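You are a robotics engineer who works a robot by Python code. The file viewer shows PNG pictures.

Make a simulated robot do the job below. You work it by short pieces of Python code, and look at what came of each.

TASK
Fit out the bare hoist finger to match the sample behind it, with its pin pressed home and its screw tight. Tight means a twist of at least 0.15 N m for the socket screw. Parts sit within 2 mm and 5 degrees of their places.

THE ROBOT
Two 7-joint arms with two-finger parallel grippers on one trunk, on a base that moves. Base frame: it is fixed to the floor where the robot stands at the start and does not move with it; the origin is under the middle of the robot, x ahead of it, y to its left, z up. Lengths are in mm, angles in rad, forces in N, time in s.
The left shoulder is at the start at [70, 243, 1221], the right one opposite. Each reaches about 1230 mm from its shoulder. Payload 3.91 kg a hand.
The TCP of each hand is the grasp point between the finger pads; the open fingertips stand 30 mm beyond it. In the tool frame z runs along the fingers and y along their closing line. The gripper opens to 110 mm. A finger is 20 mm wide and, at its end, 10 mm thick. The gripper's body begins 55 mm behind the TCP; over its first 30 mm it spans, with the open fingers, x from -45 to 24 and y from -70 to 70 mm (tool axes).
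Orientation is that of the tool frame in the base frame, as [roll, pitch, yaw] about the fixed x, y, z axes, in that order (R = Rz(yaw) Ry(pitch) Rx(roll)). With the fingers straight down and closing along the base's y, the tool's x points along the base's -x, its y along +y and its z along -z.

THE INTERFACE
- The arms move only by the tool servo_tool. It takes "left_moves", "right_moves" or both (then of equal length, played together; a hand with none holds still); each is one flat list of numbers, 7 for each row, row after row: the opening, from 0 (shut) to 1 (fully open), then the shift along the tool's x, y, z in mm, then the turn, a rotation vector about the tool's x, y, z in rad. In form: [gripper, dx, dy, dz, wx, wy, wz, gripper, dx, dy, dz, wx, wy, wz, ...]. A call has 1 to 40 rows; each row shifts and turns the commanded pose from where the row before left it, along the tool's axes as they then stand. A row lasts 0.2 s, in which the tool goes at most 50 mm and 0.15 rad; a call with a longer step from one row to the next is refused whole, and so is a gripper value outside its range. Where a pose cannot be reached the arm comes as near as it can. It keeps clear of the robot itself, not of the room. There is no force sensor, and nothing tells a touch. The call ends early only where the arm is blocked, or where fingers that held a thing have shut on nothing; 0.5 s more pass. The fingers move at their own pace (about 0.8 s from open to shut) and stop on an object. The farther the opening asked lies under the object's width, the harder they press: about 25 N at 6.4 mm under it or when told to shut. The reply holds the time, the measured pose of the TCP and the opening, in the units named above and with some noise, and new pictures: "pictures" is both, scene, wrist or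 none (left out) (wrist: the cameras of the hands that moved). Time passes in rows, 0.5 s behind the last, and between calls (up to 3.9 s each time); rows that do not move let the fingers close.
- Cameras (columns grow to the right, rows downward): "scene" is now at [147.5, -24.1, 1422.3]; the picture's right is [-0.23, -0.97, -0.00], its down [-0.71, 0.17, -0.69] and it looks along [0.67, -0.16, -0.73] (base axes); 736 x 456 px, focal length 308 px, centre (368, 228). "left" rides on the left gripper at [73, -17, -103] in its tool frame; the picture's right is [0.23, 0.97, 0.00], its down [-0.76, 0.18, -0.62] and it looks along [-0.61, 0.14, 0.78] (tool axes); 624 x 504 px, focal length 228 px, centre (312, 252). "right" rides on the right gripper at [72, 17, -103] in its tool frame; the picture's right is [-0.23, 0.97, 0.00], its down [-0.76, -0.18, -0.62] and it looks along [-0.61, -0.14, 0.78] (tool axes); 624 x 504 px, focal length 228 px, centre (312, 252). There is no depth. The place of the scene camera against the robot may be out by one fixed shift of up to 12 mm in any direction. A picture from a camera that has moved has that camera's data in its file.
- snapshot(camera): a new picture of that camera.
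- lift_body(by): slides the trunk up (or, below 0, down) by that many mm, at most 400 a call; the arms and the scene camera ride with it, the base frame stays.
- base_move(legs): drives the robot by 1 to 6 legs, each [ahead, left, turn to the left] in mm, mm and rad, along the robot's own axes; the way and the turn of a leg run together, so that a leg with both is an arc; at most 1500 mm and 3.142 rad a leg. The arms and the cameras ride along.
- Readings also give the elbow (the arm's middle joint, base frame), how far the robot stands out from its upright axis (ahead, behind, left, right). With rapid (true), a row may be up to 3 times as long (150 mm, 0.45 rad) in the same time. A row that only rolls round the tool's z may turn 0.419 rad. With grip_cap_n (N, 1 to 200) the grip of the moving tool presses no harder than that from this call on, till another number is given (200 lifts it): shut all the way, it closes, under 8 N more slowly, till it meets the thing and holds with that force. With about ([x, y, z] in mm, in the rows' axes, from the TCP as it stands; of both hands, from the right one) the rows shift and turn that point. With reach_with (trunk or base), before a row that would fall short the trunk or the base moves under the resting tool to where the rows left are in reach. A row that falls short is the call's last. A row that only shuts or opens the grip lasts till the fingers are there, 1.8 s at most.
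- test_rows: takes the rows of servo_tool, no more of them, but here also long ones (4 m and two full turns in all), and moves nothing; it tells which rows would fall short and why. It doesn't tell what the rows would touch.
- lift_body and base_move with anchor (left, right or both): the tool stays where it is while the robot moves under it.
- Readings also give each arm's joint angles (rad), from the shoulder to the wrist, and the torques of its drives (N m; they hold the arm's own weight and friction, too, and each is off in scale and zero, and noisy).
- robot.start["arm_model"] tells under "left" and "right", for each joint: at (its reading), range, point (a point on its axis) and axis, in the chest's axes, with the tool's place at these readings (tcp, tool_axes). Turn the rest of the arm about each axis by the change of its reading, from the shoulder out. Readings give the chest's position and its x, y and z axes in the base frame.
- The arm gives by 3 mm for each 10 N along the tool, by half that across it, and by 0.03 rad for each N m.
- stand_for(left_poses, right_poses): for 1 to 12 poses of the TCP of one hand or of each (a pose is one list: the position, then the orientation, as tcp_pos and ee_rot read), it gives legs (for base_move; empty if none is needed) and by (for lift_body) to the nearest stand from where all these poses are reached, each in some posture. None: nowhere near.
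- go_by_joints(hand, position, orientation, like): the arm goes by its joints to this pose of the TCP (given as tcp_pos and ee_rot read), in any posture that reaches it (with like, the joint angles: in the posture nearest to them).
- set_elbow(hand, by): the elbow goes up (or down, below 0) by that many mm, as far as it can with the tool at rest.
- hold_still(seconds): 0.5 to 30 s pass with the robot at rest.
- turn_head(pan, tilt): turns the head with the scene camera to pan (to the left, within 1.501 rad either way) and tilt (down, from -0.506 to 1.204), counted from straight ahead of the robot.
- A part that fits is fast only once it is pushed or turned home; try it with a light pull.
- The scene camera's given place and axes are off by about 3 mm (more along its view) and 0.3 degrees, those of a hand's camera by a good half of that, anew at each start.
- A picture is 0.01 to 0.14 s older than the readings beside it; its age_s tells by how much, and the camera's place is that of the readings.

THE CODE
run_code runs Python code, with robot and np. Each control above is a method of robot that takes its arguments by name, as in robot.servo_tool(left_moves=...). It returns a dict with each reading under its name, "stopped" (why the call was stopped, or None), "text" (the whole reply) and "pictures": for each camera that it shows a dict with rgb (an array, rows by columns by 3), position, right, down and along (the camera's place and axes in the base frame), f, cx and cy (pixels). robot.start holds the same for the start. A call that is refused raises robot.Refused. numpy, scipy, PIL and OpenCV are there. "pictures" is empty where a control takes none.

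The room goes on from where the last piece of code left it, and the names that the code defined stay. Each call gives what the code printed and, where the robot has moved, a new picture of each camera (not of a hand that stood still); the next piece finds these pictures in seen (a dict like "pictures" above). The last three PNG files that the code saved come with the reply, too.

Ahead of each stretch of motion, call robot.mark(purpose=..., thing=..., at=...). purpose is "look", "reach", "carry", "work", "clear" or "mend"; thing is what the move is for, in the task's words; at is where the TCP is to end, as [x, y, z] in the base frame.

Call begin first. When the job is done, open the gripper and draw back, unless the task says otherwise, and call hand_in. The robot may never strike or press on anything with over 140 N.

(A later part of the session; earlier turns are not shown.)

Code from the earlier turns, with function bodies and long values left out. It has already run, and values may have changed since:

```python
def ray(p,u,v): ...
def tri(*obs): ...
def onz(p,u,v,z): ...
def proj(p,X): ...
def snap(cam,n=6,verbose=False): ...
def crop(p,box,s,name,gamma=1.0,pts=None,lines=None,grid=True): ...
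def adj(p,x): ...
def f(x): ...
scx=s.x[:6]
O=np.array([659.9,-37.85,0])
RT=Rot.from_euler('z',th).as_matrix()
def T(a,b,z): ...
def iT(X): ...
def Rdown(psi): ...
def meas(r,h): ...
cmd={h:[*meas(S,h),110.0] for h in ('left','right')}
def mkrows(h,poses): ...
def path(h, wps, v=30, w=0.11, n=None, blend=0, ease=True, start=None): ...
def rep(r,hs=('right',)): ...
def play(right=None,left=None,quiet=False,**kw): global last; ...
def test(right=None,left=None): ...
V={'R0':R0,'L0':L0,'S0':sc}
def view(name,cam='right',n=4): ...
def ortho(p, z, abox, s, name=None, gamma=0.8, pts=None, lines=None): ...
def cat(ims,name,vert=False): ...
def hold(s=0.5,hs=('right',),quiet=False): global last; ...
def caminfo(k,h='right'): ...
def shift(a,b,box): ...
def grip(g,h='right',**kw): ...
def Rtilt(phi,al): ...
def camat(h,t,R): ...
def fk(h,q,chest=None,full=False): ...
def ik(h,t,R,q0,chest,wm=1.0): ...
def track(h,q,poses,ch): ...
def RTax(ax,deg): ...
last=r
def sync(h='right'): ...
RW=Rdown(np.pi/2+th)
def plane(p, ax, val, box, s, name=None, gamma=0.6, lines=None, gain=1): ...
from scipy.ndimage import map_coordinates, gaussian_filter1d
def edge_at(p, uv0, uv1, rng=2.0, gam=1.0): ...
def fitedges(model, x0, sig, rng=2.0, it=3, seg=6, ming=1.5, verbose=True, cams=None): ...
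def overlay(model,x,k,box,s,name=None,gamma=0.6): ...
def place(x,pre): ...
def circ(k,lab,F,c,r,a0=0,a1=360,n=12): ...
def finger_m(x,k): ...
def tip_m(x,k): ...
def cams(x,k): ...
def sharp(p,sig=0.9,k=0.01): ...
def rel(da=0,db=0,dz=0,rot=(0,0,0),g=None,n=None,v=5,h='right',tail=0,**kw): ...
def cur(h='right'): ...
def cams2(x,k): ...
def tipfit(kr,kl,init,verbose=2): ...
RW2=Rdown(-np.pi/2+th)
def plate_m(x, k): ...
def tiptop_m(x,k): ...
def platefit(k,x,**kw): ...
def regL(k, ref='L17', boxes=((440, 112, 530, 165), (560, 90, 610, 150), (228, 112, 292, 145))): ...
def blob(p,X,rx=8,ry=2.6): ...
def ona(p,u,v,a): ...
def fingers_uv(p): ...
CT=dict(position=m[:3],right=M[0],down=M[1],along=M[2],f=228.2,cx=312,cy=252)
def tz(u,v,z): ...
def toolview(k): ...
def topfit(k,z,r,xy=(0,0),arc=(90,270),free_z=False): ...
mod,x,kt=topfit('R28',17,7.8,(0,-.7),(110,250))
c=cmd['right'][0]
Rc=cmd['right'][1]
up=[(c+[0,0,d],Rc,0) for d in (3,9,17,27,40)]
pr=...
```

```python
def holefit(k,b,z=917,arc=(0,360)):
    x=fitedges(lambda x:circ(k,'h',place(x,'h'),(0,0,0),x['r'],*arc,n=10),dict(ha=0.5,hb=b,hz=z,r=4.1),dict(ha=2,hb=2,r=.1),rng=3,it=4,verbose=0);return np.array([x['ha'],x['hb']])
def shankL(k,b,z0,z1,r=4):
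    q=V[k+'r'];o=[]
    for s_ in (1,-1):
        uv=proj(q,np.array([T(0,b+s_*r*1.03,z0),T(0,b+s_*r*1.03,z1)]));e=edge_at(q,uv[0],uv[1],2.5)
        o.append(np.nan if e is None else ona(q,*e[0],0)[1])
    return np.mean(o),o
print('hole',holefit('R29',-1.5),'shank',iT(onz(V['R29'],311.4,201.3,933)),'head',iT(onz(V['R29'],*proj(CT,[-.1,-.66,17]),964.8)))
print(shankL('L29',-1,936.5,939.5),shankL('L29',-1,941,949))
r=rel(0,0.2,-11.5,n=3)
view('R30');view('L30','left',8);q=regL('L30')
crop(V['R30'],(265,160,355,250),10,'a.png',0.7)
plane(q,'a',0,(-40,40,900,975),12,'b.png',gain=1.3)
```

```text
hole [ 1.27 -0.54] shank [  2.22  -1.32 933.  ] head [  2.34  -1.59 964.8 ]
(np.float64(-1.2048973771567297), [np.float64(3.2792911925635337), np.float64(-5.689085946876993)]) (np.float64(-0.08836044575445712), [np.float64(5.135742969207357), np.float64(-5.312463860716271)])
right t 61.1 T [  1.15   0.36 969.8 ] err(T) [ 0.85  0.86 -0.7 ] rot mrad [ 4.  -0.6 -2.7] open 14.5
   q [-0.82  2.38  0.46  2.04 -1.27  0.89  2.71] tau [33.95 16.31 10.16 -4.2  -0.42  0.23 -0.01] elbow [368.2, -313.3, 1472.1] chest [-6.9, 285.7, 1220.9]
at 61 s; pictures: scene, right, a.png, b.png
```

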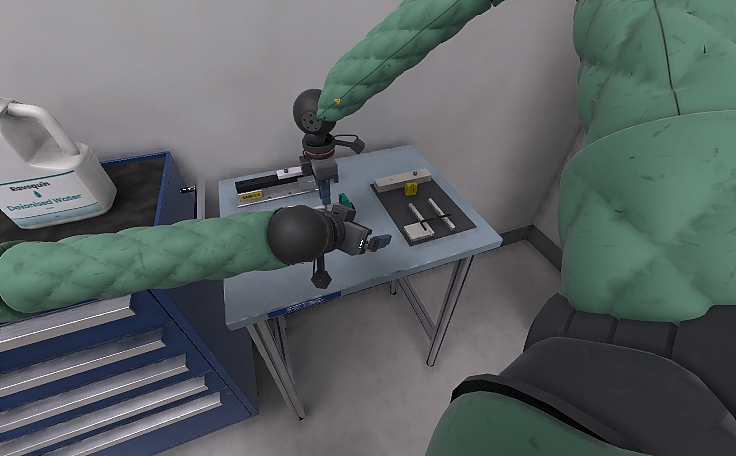

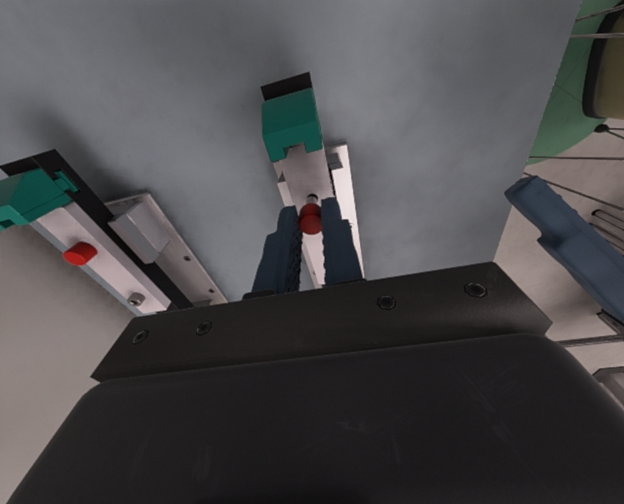

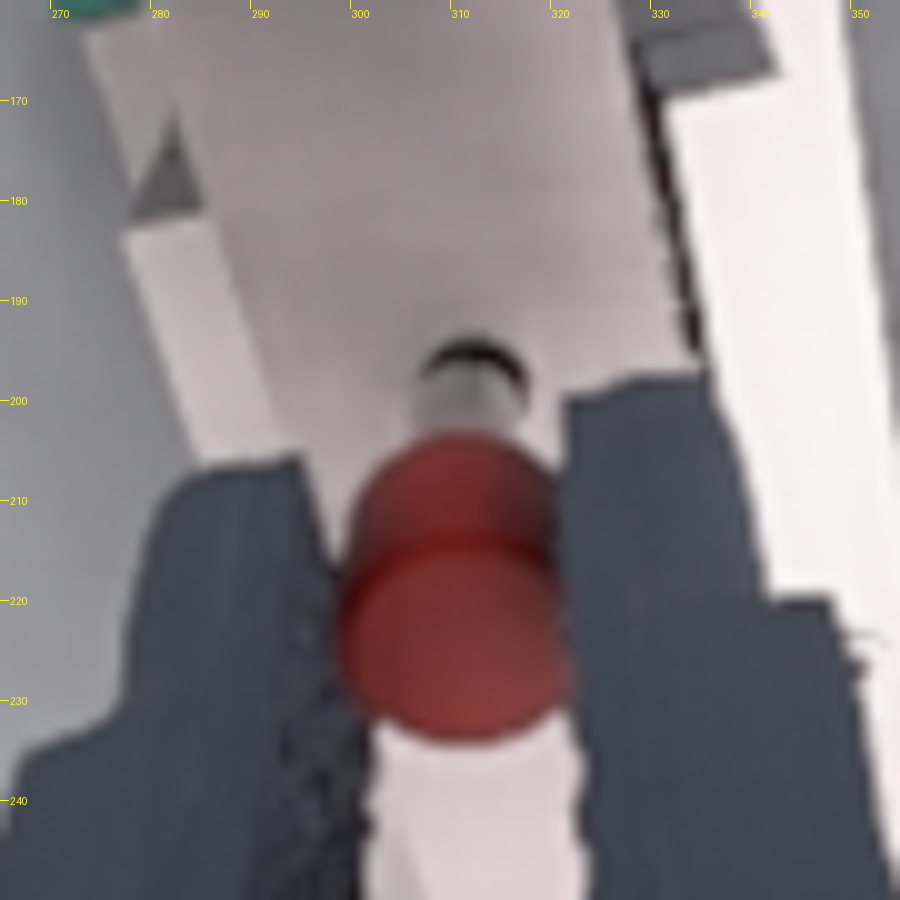

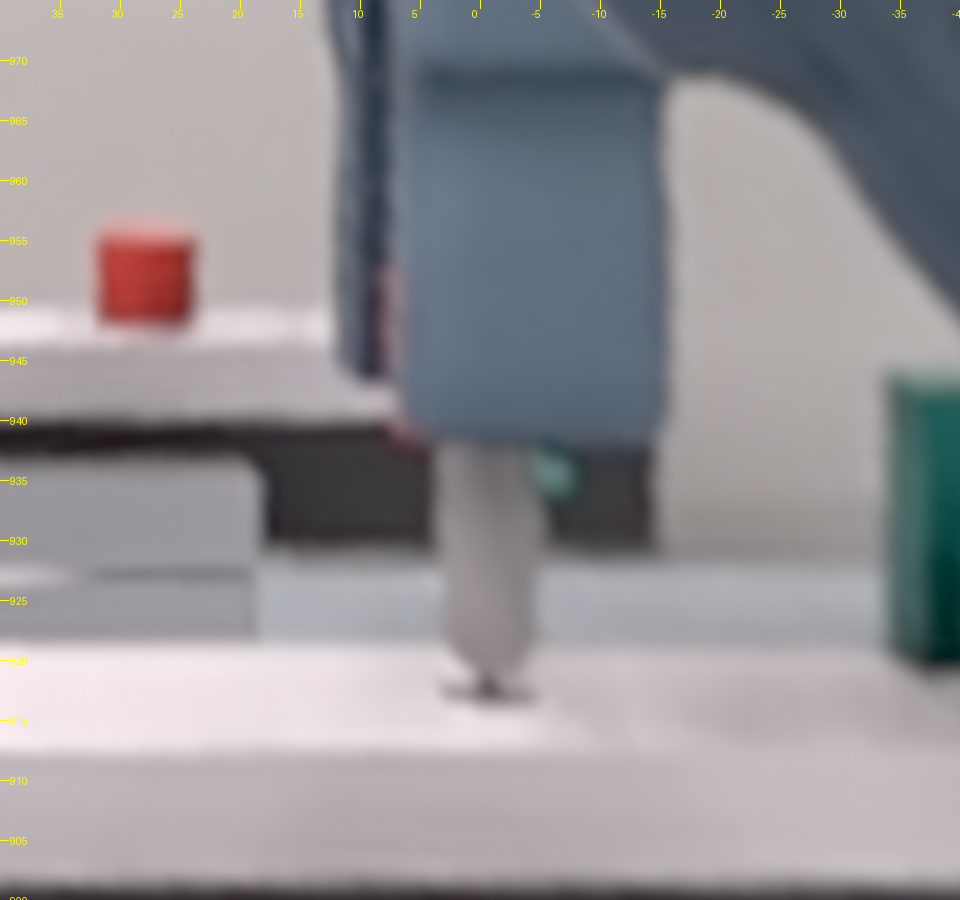

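```python
print('hole',holefit('R30',-.5,arc=(190,340)),'shank',iT(onz(V['R30'],311.4,201.3,921.5)))
c=cmd['right'][0];Rc=cmd['right'][1]
r=play(right=[(c+RT@np.array(d),Rc,0) for d in [(-.7,0,-.7),(-.8,0,-2),(-.8,0,-4),(-.8,0,-6),(-.8,0,-8),(-.8,0,-10)]])
def both(n,bc=0,ref=None):
    view('R%d'%n);view('L%d'%n,'left',6);q=regL('L%d'%n)
    cat([crop(V['R%d'%n],(275,170,345,245),9,None,0.7),plane(q,'a',0,(bc-30,bc+30,900,975),9,None,gain=1.3)],'a.png')
    if ref: print('in hand',shift(ref,'R%d'%n,(301,207,320,238)))
both(31,0,'R30')
```

```text
hole [3.35 0.11] shank [  3.81  -0.46 921.5 ]
right t 62.7 T [ -0.36   0.58 960.4 ] err(T) [ 0.14  1.08 -0.1 ] rot mrad [ 4.   -2.6  -1.71] open 14.5
   q [-0.83  2.39  0.45  2.04 -1.29  0.87  2.72] tau [32.85 17.14  9.6  -2.75 -0.02  0.44 -0.1 ] elbow [371.6, -313.9, 1468.3] chest [-7.1, 285.8, 1221.0]
in hand [-0.1   0.01]
at 63 s; pictures: scene, right, a.png
```

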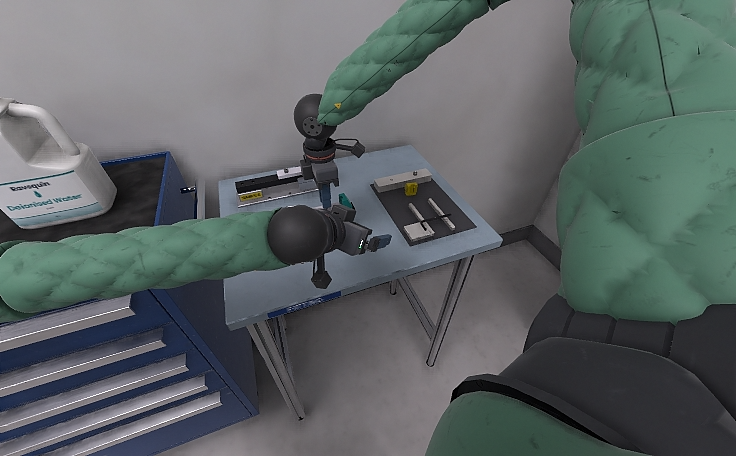

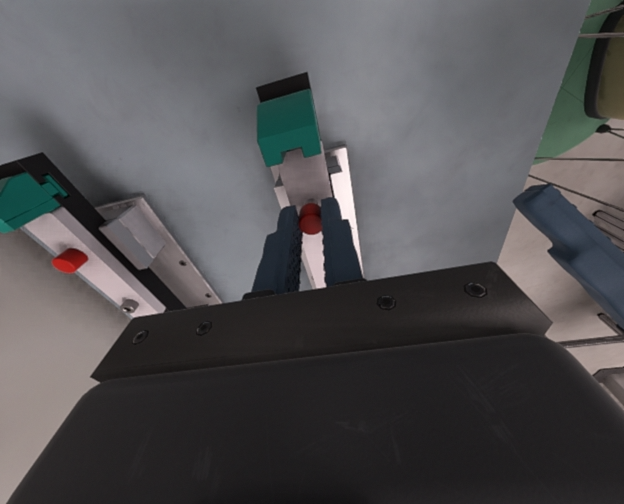

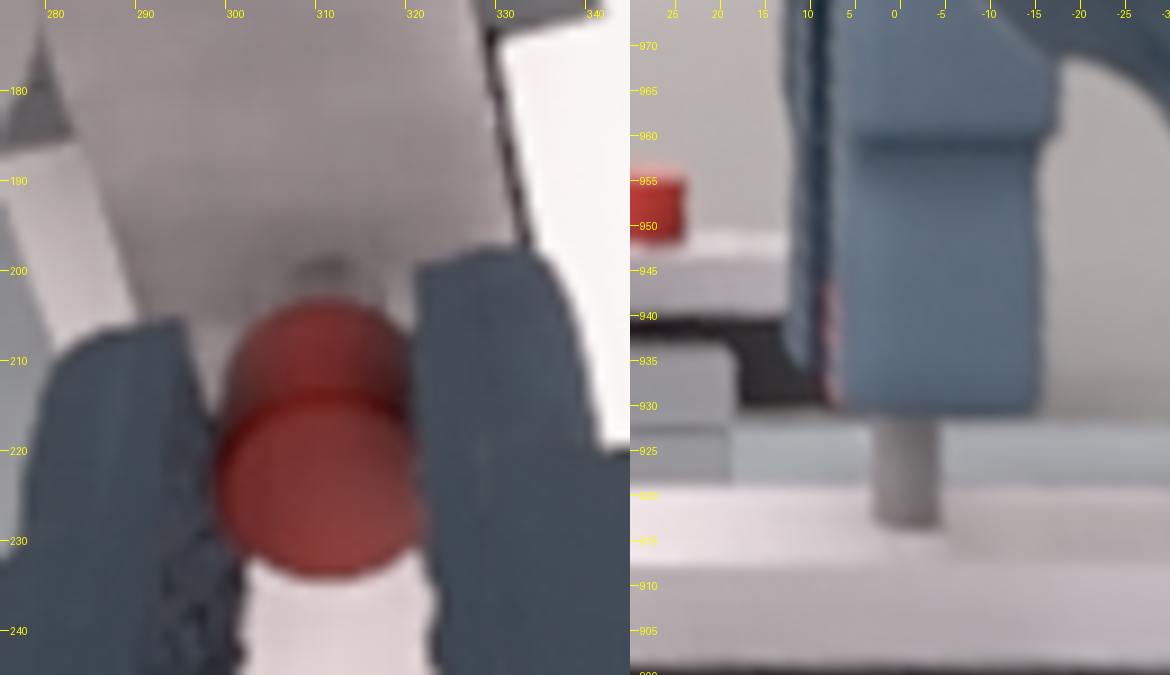

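```python
robot.mark(purpose='work',thing='pin',at=T(-0.5,-0.5,947).tolist())
r=rel(0,0,-13,n=7)
both(32,0,'R30')
def wrench(r,r0,h='right'):
    J=fk(h,r[h+'_joint angles'],None,True)[3].copy();J[:3]/=1000
    d=np.array(r[h+'_joint torques'])-np.array(r0[h+'_joint torques']);w=1/np.array([1.5,1.5,.8,.8,.15,.15,.12])
    return RT.T@np.linalg.lstsq(J[:3].T*w[:,None],d*w,rcond=None)[0]
print('force by tool',wrench(last,V['R31']['rd']))
```

```text
right t 64.1 T [ -0.36   0.58 951.1 ] err(T) [0.14 1.08 3.6 ] rot mrad [ 4.  -0.6 -1.7] open 14.5
   q [-0.85  2.4   0.45  2.04 -1.29  0.86  2.72] tau [28.86 15.71  7.43 -3.03 -0.29  0.07 -0.24] elbow [375.4, -308.9, 1466.2] chest [-8.6, 287.1, 1221.2]
in hand [-0.15 -0.01]
force by tool [ 2.58  0.93 -7.94]
at 64 s; pictures: scene, right, a.png
```

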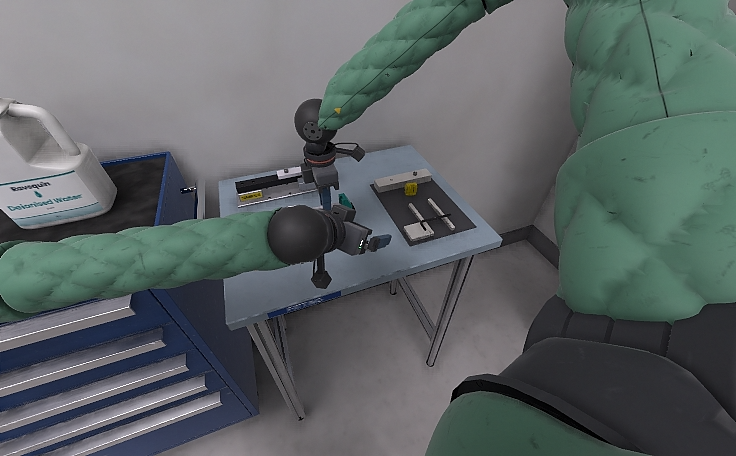

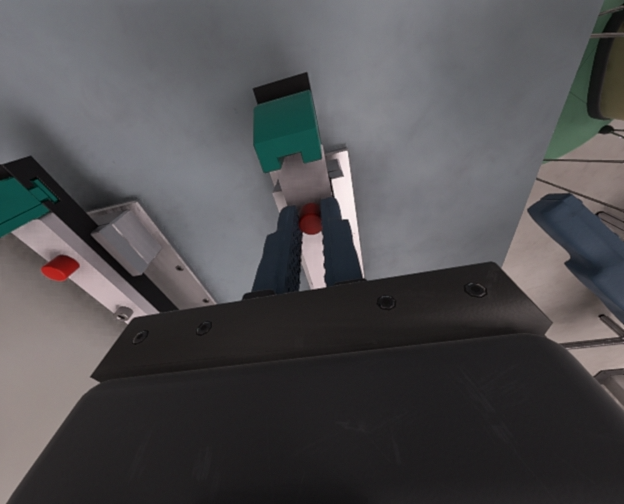

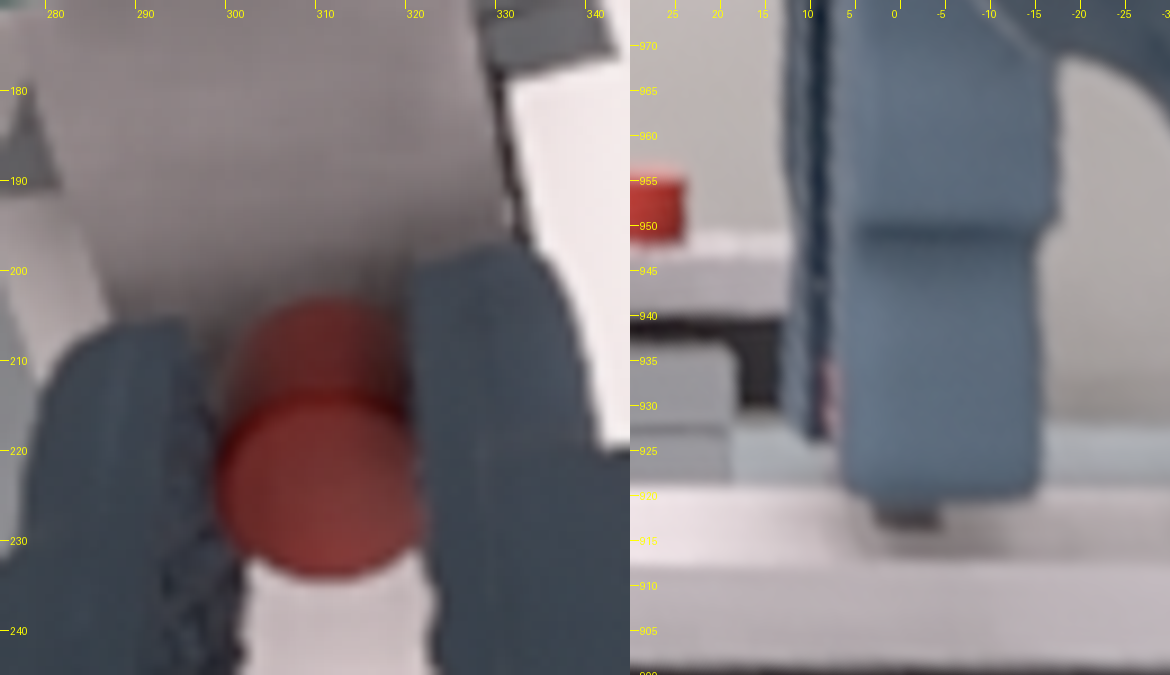

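```python
r=rel(0,0,-7,n=5)
both(33,0,'R30');print('force by tool',wrench(last,V['R31']['rd']))
```

```text
right t 65.2 T [ -0.1  -0.8 947.3] err(T) [ 0.4 -0.3  6.8] rot mrad [ 4.  -0.6 -1.7] open 14.5
   q [-0.86  2.4   0.45  2.04 -1.3   0.85  2.72] tau [24.3  16.77  6.1  -2.32 -0.34 -0.03  0.08] elbow [381.0, -307.3, 1464.5] chest [-8.8, 286.8, 1220.3]
in hand [-0.15  0.06]
force by tool [  2.97   1.66 -14.02]
at 65 s; pictures: scene, right, a.png
```

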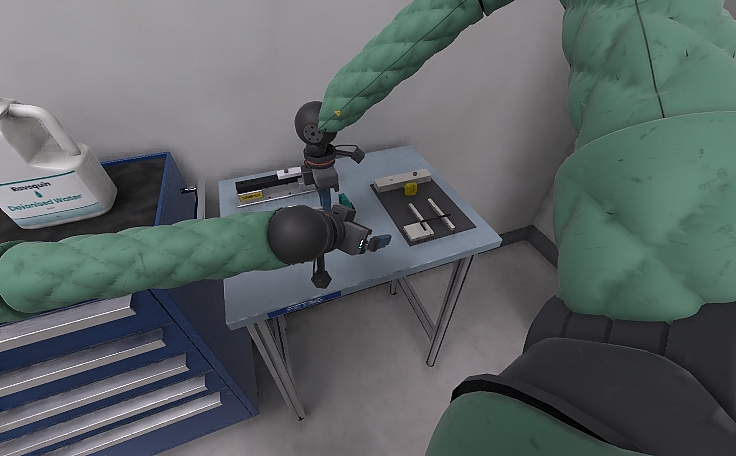

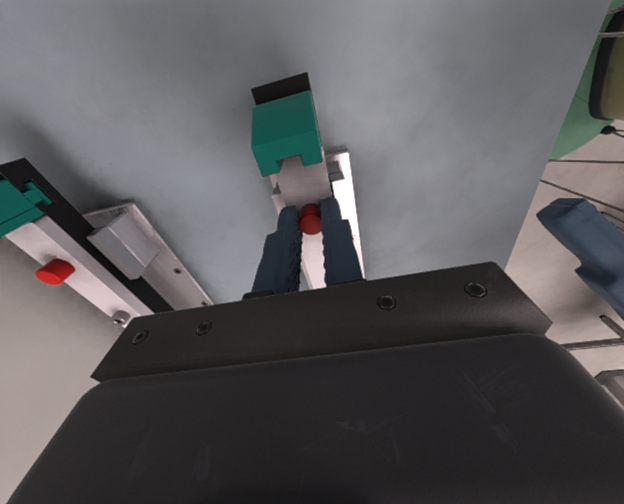

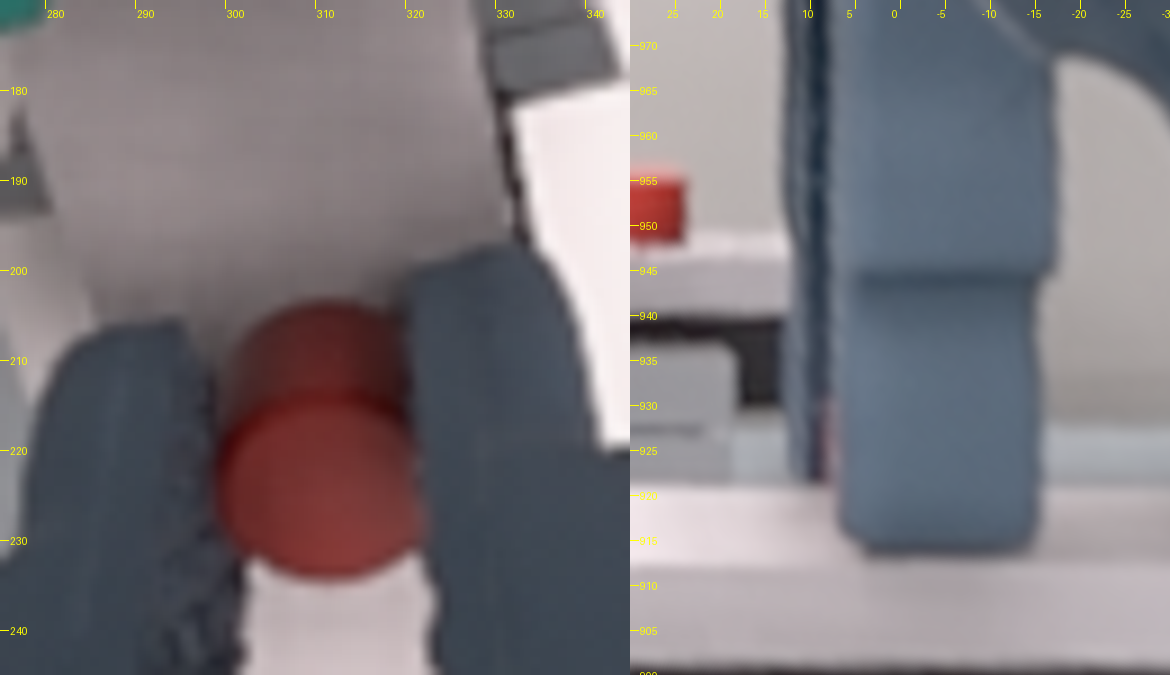

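```python
def stepz(k,b=-5,z=944):
    q=V[k+'r'];zs=np.arange(z-6,z+6,.1);g=np.mean(q['rgb'],2)
    pr=np.array([map_coordinates(g,(proj(q,np.array([T(0,b+d,zz) for d in range(-6,7)]))-.5).T[::-1],order=3).mean() for zz in zs])
    w=np.clip(np.median(pr)-pr,0,None);w=np.clip(w-.4*w.max(),0,None);return (zs*w).sum()/w.sum()
r=rel(0,0,-3,n=2)
both(34,0,'R30');print('force by tool',wrench(last,V['R31']['rd']))
r=rel(0,0,10.3,n=4)
both(35,0,'R30');print('force by tool',wrench(last,V['R31']['rd']))
for k,z in (('L30',968),('L31',959),('L32',949),('L33',944),('L34',944),('L35',944)): print(k,round(stepz(k,z=z),2),V[k]['cmd']['right'][0][2])
```

```text
right t 65.9 T [  0.14   1.43 946.8 ] err(T) [0.64 1.93 9.3 ] rot mrad [ 1.   -0.59 -2.7 ] open 14.6
   q [-0.86  2.4   0.45  2.03 -1.3   0.85  2.72] tau [23.34 16.38  4.82 -1.43 -0.43 -1.3  -0.37] elbow [382.7, -309.5, 1463.9] chest [-8.9, 287.4, 1221.9]
in hand [-0.24  1.06]
force by tool [  5.92   7.   -22.5 ]
right t 66.9 T [  0.28   1.27 946.9 ] err(T) [ 0.78  1.77 -0.9 ] rot mrad [ 4.   -0.41 -3.7 ] open 14.5
   q [-0.86  2.39  0.45  2.04 -1.3   0.86  2.73] tau [38.56 15.01 11.8  -4.18 -0.36  0.57 -0.16] elbow [376.5, -310.4, 1461.2] chest [-7.1, 287.1, 1220.7]
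in hand [-0.11  1.  ]
force by tool [ 1.38 -1.61  7.87]
L30 968.04 970.5000000000002
L31 958.66 960.5000000000002
L32 948.76 947.5000000000002
L33 943.61 940.5000000000002
L34 941.89 937.5000000000002
L35 942.04 947.8000000000002
at 67 s; pictures: scene, a.png
```

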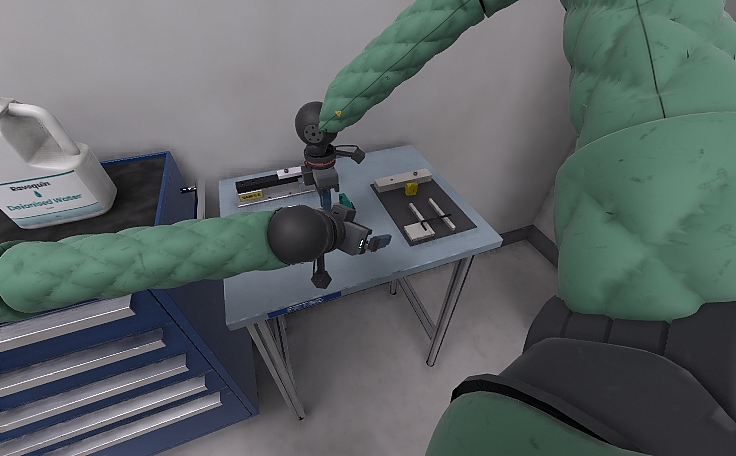

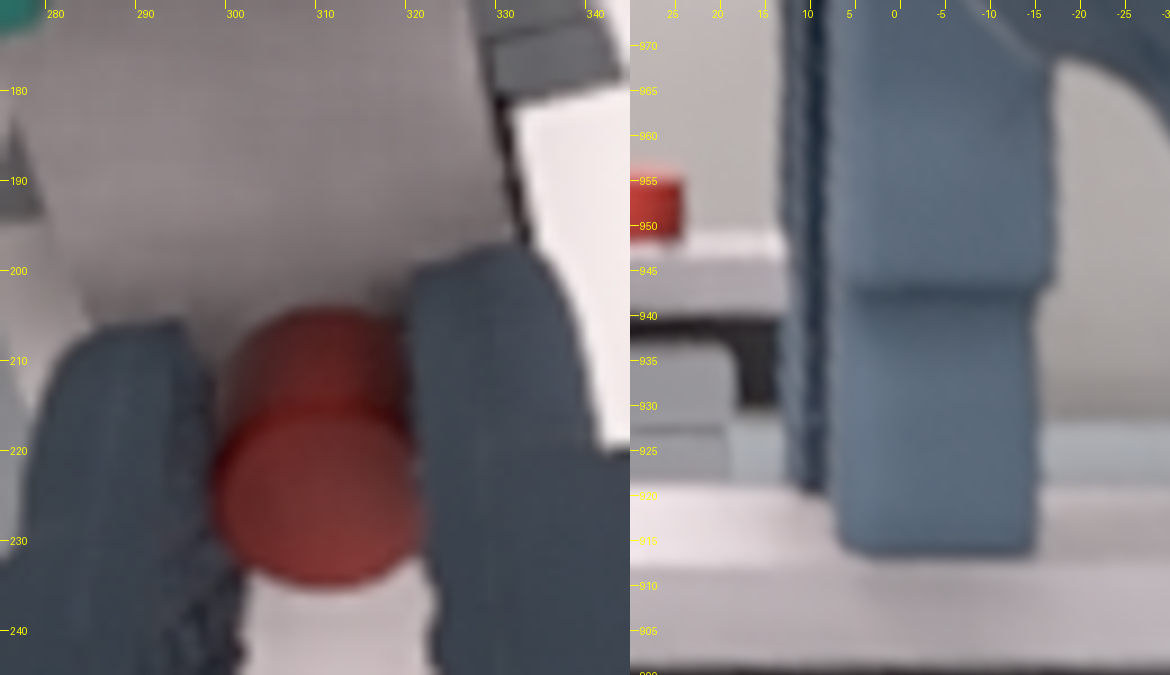

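```python
robot.mark(purpose='clear',thing='pin',at=T(0,0,978).tolist())
c=cmd['right'][0];Rc=cmd['right'][1]
r=play(right=[(c+[0,0,-2],Rc,0),(c+[0,0,-2],Rc,26),(c+[0,0,5],Rc,26),(c+[0,0,18],Rc,26),(c+[0,0,30],Rc,26)])
view('R36');view('L36','left',10);q=regL('L36')
cat([plane(q,'a',0,(-25,25,900,945),12,None,gain=1.3),plane(q,'a',202,(-25,25,900,945),12,None,gain=1.3)],'a.png')
cat([ortho(V['R36'],z,(-25,25,-78,92),7,gamma=0.7) for z in (917,906.5)],'b.png',True)
print(ona(q,*blob(q,T(0,63,917.3)),0))
```

```text
right t 68.7 T [  0.02  -0.46 977.2 ] err(T) [ 0.52  0.04 -0.6 ] rot mrad [ 3.   -1.6  -5.71] open 25.4
   q [-0.81  2.38  0.46  2.05 -1.26  0.9   2.7 ] tau [33.27 18.03 11.99 -3.86 -0.19  0.31  0.03] elbow [358.5, -313.9, 1476.5] chest [-6.9, 286.5, 1222.1]
[  0.    63.4  916.95]
at 69 s; pictures: scene, right, a.png, b.png
```

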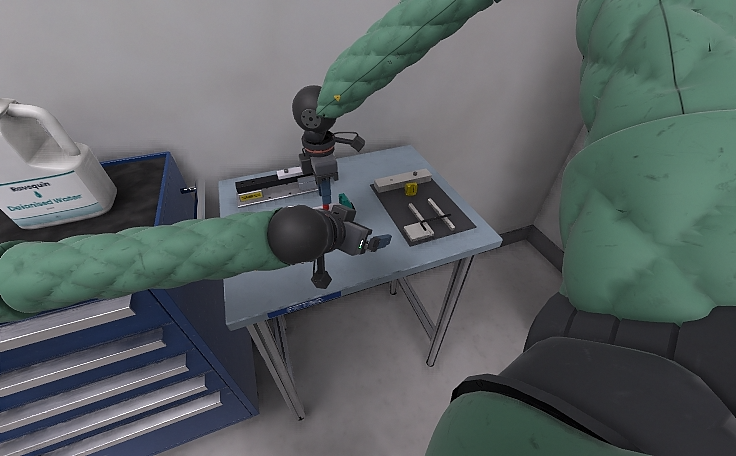

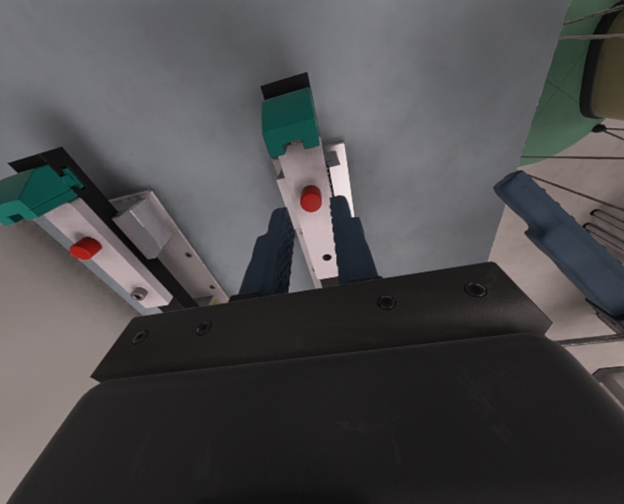

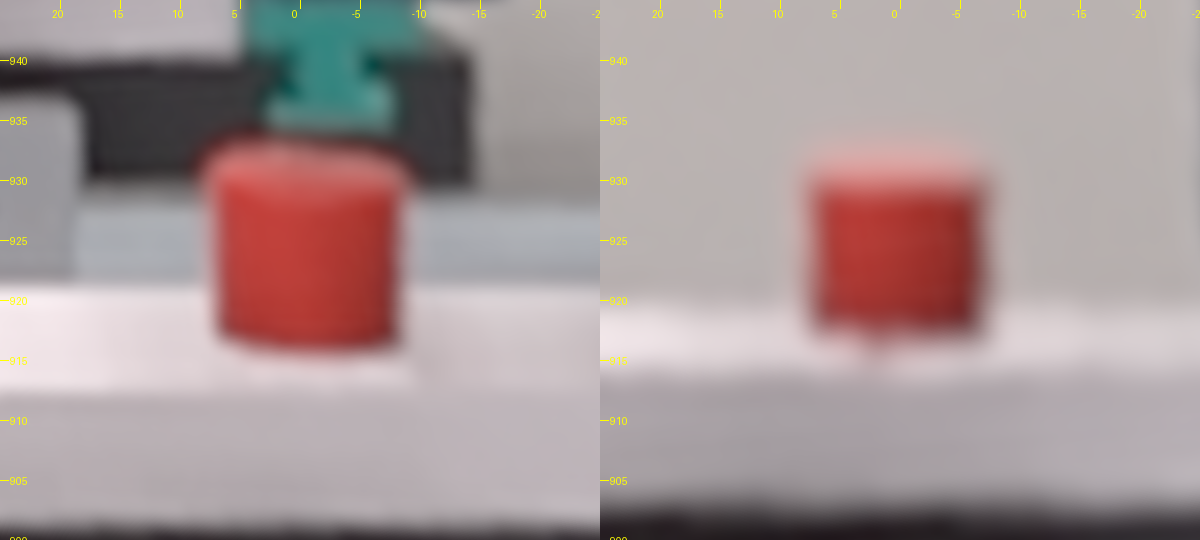

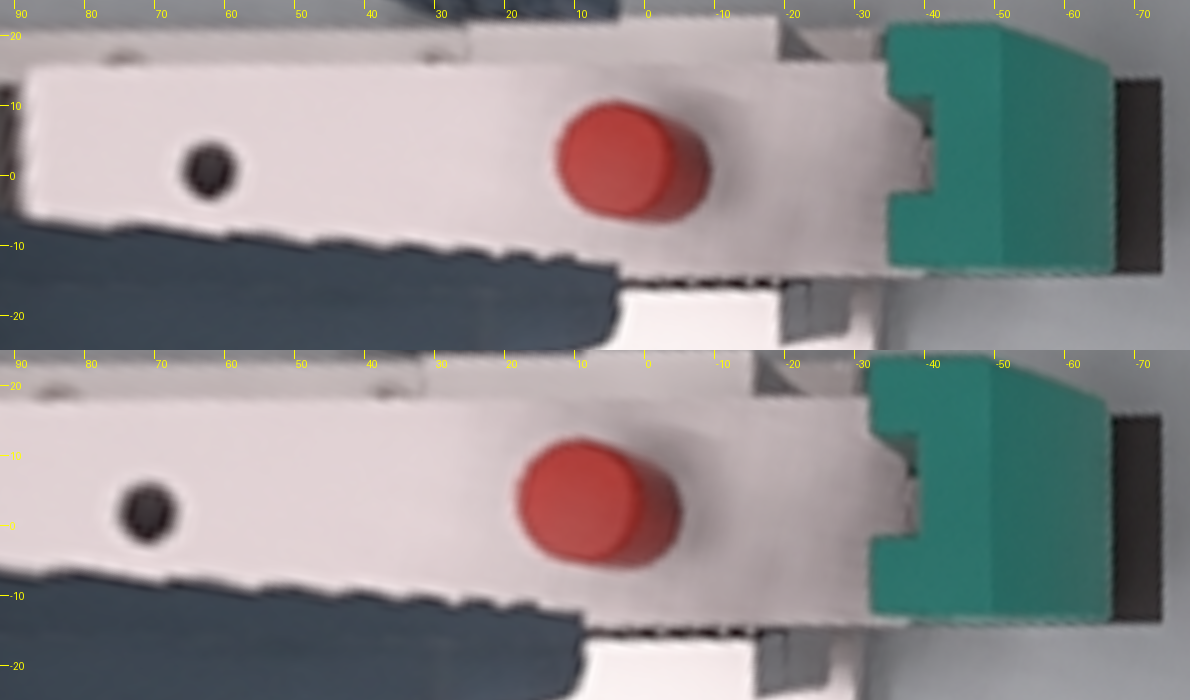

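```python
robot.mark(purpose='reach',thing='socket screw',at=T(111.5,-312,908).tolist())
pr=path('right',[(T(30,-25,992),RTax('z',20)@RW2,None),(T(75,-170,985),RTax('z',95)@RW2,None),(T(110,-300,955),RTax('z',172)@RW2,None),(T(111,-312,925),RW,None)],blend=1.5,w=0.14)
print(len(pr),np.abs(mkrows('right',pr)).max(0))
r=play(right=pr)
view('R37');view('L37','left',4)
mod,x,kt=topfit('R37',40.5,6.5,(0,-.7),(70,290));
cat([overlay(mod,x,kt,(275,170,345,245),9),plane(V['L37'],'a',111,(-345,-280,850,925),9,None,gain=1.3)],'a.png')
```

```text
25 [ 0.24 15.36 14.22 12.91  0.    0.    0.14]
right t 74.1 T [ 109.4  -311.92  924.7 ] err(T) [-1.6   0.08 -0.3 ] rot mrad [ 5.    1.58 -4.29] open 25.4
   q [-0.89  1.93  0.5   1.67 -1.37  1.13 -1.02] tau [27.42 26.57 13.62 -1.7  -0.37  0.18  0.09] elbow [229.9, -454.0, 1324.9] chest [-7.9, 284.1, 1219.7]
tool x 0.06 y -0.02 z 40.50 r 6.77
at 74 s; pictures: scene, right, a.png
```

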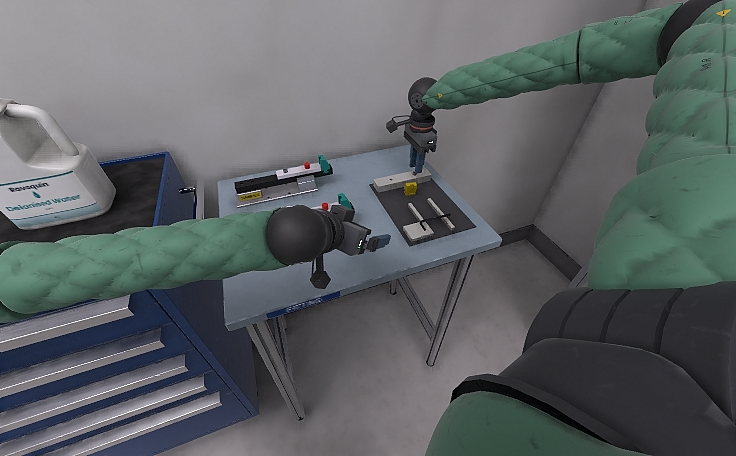

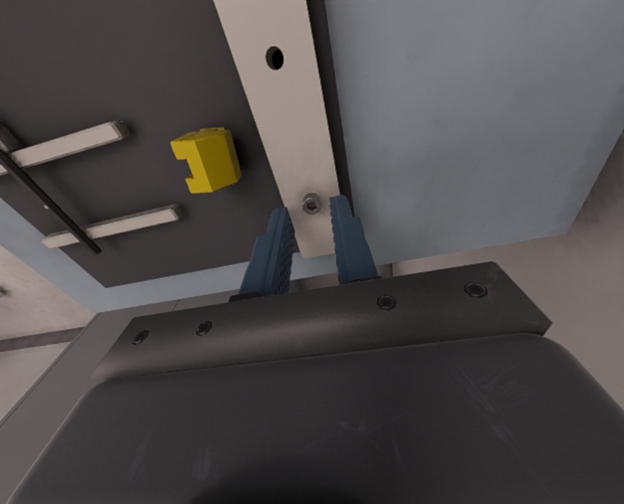

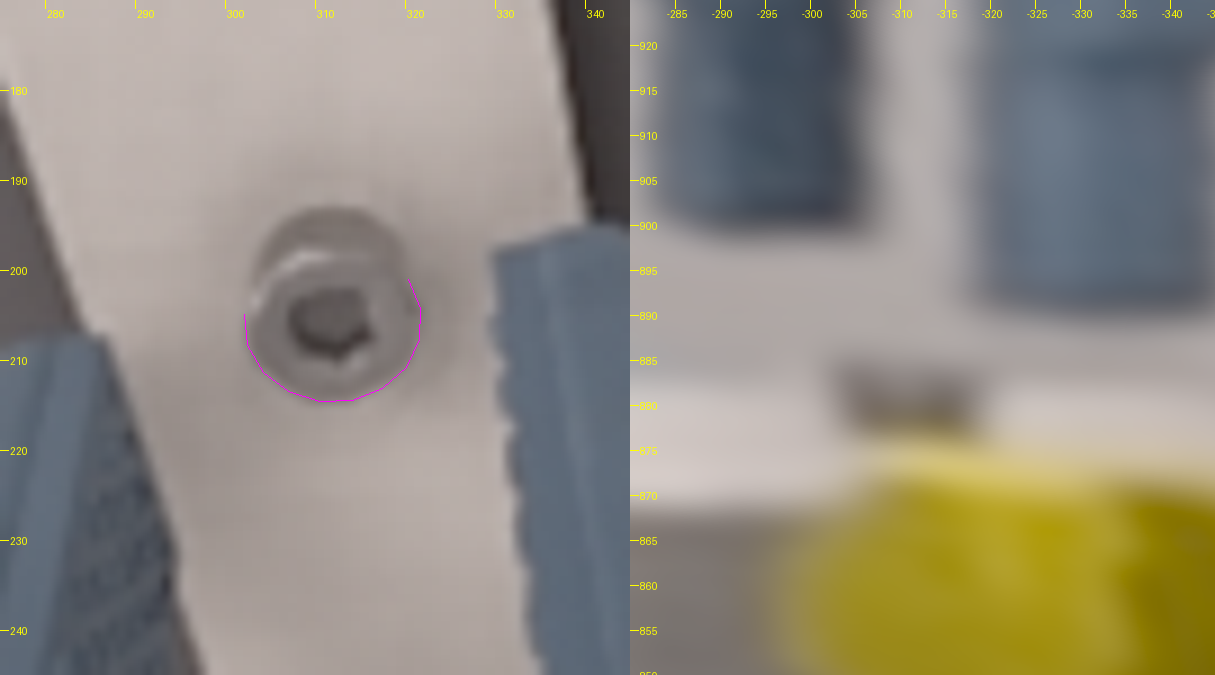

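```python
r=rel(0.7,0,-17.5,rot=(-3,0,0),g=22,n=3)
view('R38');view('L38','left',4)
mod,x,kt=topfit('R38',23,6.7,(0,-.7),(70,290));
cat([overlay(mod,x,kt,(275,175,345,250),9),plane(V['L38'],'a',111,(-345,-280,850,925),9,None,gain=1.3)],'a.png')
```

```text
right t 75.2 T [ 111.18 -312.79  907.5 ] err(T) [-0.52 -0.79 -0.  ] rot mrad [-3.   -0.58 -6.29] open 22.6
   q [-0.9   1.96  0.46  1.66 -1.37  1.08 -1.02] tau [29.23 26.53 14.48 -3.36 -0.51  0.2  -0.06] elbow [235.9, -450.6, 1329.8] chest [-7.8, 284.3, 1219.7]
tool x -0.78 y -1.73 z 23.00 r 6.44
at 75 s; pictures: scene, right, a.png
```

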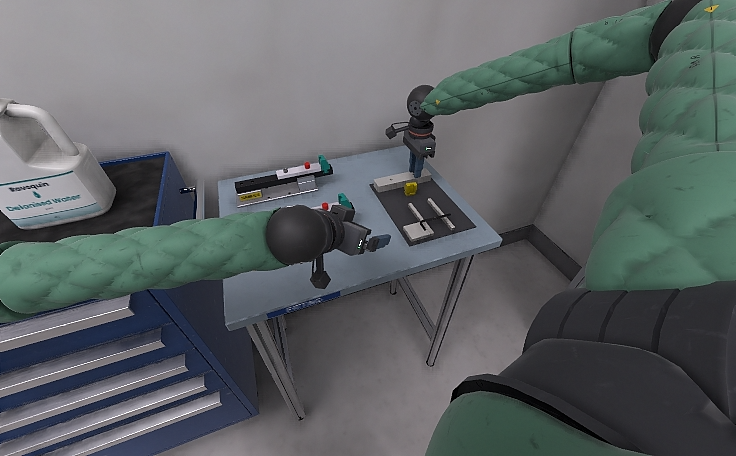

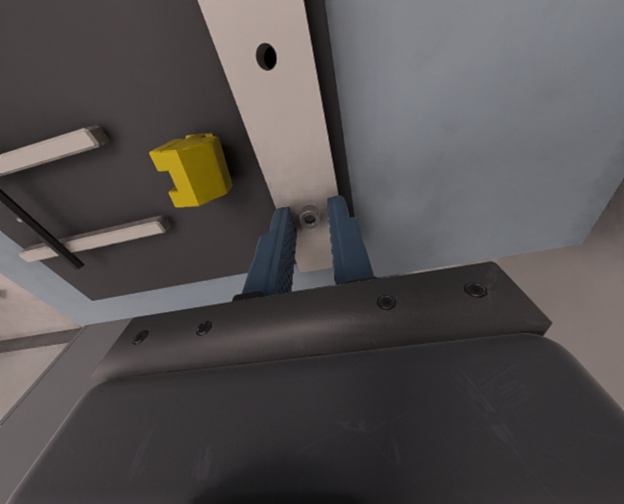

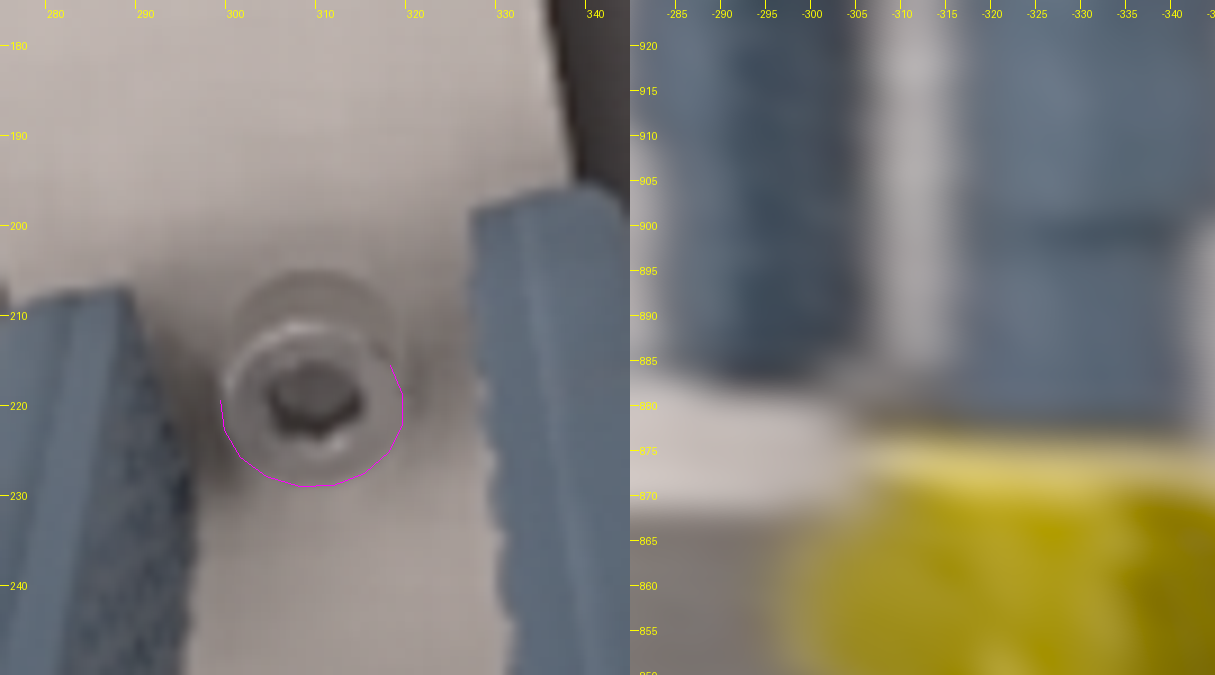

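```python
c=cmd['right'][0]+RT@[-0.8,-0.3,0];Rc=cmd['right'][1]
r=play(right=[(c,Rc,22),(c,Rc,0)])
view('R39');mod,x,kt=topfit('R39',23,6.5,(0,-.7),(120,240));overlay(mod,x,kt,(275,175,345,250),10,'a.png')
up=[(c+[0,0,d],Rc,0) for d in (3,9,17,27,40)]
for ang in (130,140):
    pr=up+path('right',[(T(105,-270,990),RTax('z',15)@Rc,None),(T(55,20,1005),RTax('z',ang-20)@Rc,None),(T(0.3,63.5,995),RTax('z',ang)@Rc,None),(T(0.3,63.5,980),None,None)],start=up[-1],blend=1.0,w=0.14)
    print(len(pr));test(right=pr)
    e=pr[-1];pt=pr[::3]+[e]+[(T(0.3,63.5,952),RTax('z',-a)@e[1],0) for a in range(0,321,20)]
    test(right=pt)
```

```text
right t 75.8 T [ 111.96 -312.59  907.  ] err(T) [ 1.06 -0.29 -0.5 ] rot mrad [-2.99  1.6  -6.3 ] open 11.6
   q [-0.9   1.96  0.46  1.66 -1.36  1.08 -1.02] tau [26.39 28.09 13.5  -1.46 -0.19 -0.05  0.12] elbow [235.0, -446.2, 1331.0] chest [-7.9, 284.4, 1219.7]
tool x 1.18 y -3.58 z 23.00 r 6.69
24
every row is in reach
every row is in reach
26
every row is in reach
every row is in reach
at 76 s; pictures: scene, right, a.png
```

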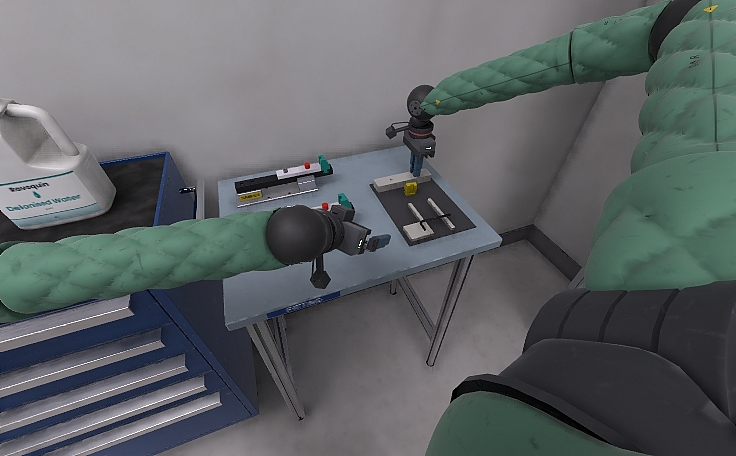

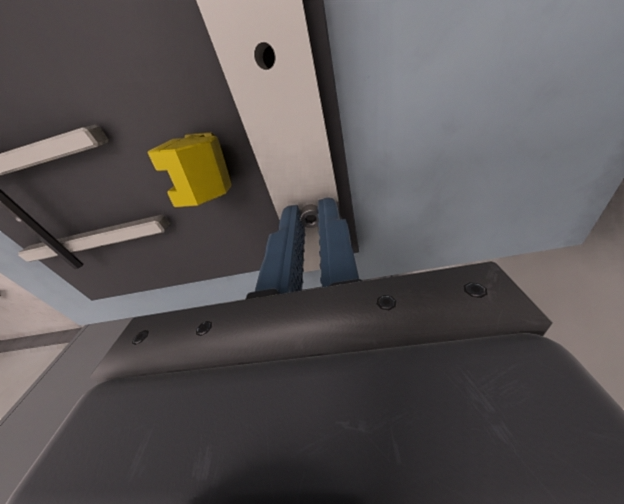

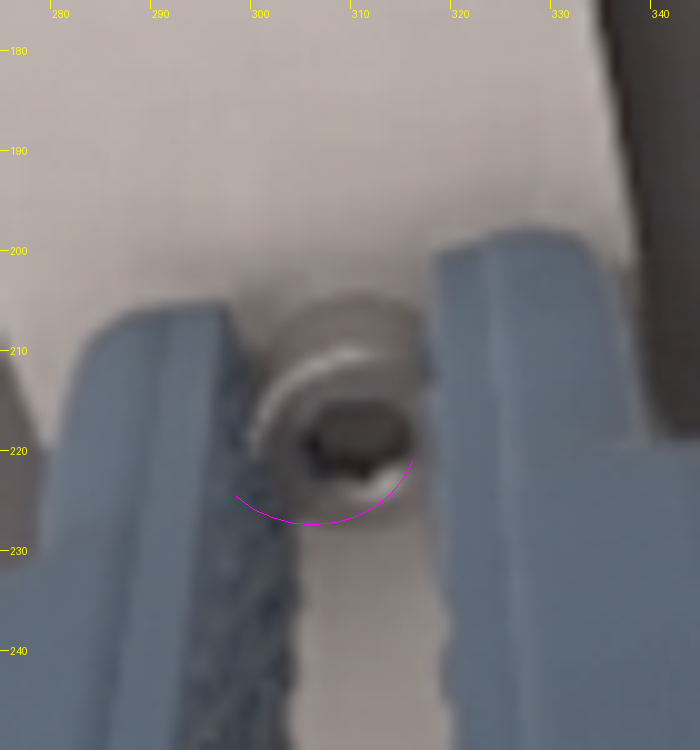

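```python
s_=adj(snap('scene',1),scx);print('camera housing end',ona(s_,353,143,-17),'axis',ona(s_,315,203,-20))
robot.mark(purpose='carry',thing='socket screw',at=T(0.3,63.5,952).tolist())
ang=135
pr=up+path('right',[(T(105,-270,990),RTax('z',15)@Rc,None),(T(55,20,1005),RTax('z',ang-20)@Rc,None),(T(0.3,63.5,995),RTax('z',ang)@Rc,None),(T(0.3,63.5,978),None,None)],start=up[-1],blend=1.0,w=0.14)
r=play(right=pr)
both(40,64)
```

```text
camera housing end [ -17.    -71.68 1092.61] axis [-20.    27.94 958.91]
right t 81.3 T [ -0.21  63.94 978.1 ] err(T) [-0.51  0.44  0.1 ] rot mrad [-2.54  0.3  -6.31] open 11.6
   q [-1.    2.35  0.74  2.02 -1.36  1.05 -2.65] tau [36.58 11.79 12.32 -3.5  -0.3   0.22  0.03] elbow [398.4, -319.9, 1415.0] chest [-5.8, 286.8, 1221.2]
at 81 s; pictures: scene, right, a.png
```

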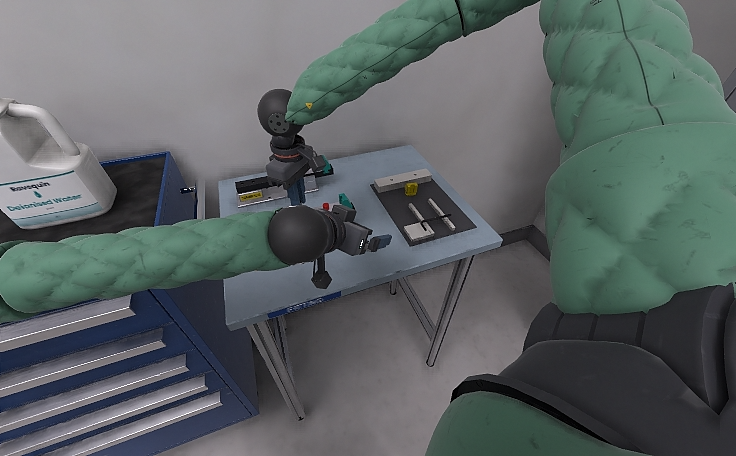

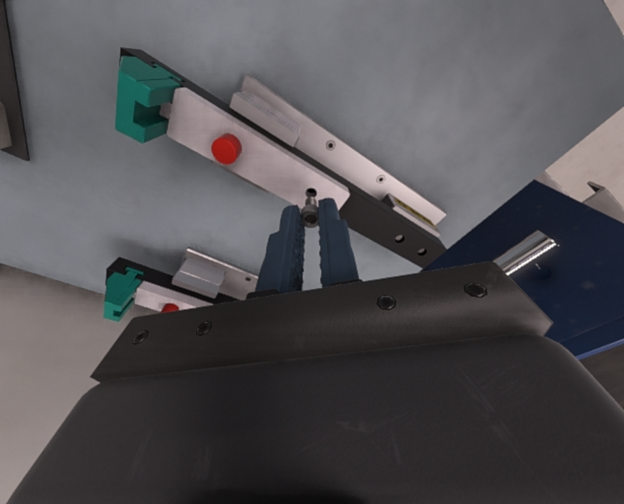

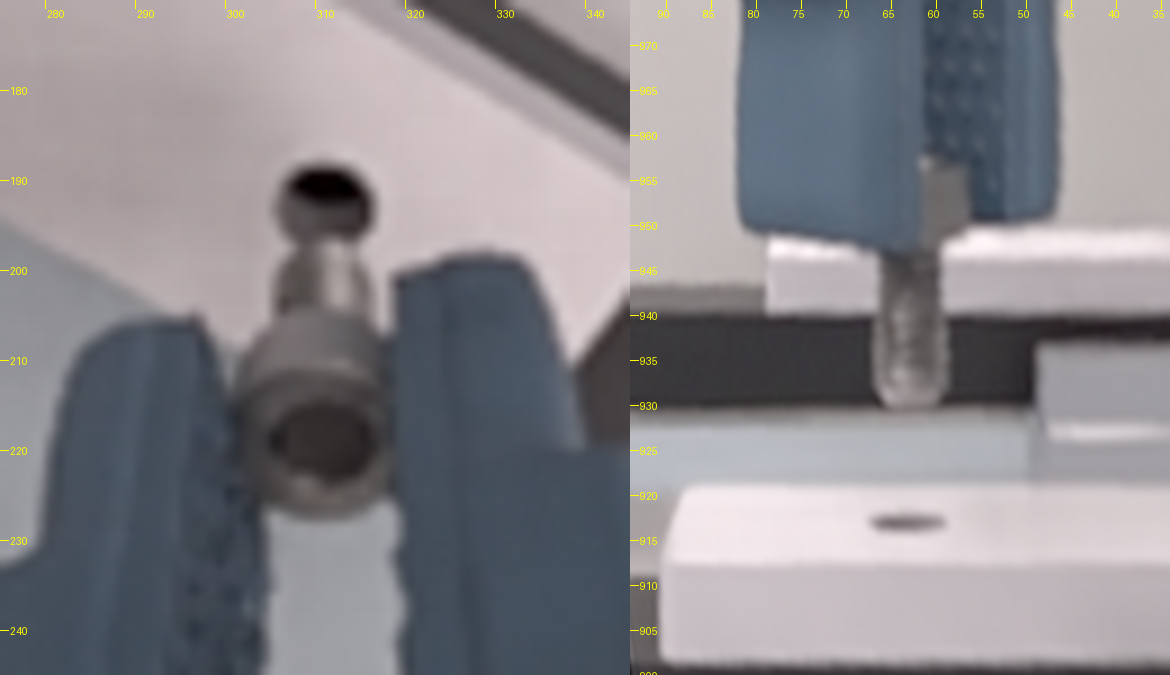

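```python
h=holefit('R40',63.5,arc=(110,340));s=iT(onz(V['R40'],310.9,201.6,933));print('hole',h,'shank',s,shankL('L40',63,934,939))
d=h-s[:2];sl=shankL('L40',63,934,939)[0]
ty=(RT.T@cmd['right'][1][:,1])[:2];vd=iT(V['R40']['position'])[:2]-s[:2];vd/=np.linalg.norm(vd);nr=np.array([-vd[1],vd[0]])
dd=np.linalg.lstsq(np.array([nr,[0,1],0.4*vd]),np.array([nr@d,63.45-sl,0.4*vd@d]),rcond=None)[0];print(d,dd)
assert np.abs(dd).max()<2
r=rel(dd[0],dd[1],-11,n=3)
both(41,64,'R40');print(shankL('L41',63.3,930.5,935))
```

```text
hole [-0.82 63.38] shank [ -1.65  62.69 933.  ] (np.float64(62.78598550478256), [np.float64(66.95311147389727), np.float64(58.61885953566786)])
[0.83 0.69] [0.81 0.67]
right t 82.1 T [  0.57  65.28 966.7 ] err(T) [-0.54  1.11 -0.3 ] rot mrad [-2.54  0.3  -6.31] open 11.6
   q [-1.01  2.36  0.73  2.02 -1.38  1.04 -2.65] tau [37.14 12.   12.63 -2.93 -0.21  0.35 -0.04] elbow [403.2, -320.1, 1410.4] chest [-5.8, 287.1, 1221.2]
in hand [-0.01  0.  ]
(np.float64(63.83871304638548), [np.float64(67.93478033295403), np.float64(59.742645759816924)])
at 82 s; pictures: scene, right, a.png
```

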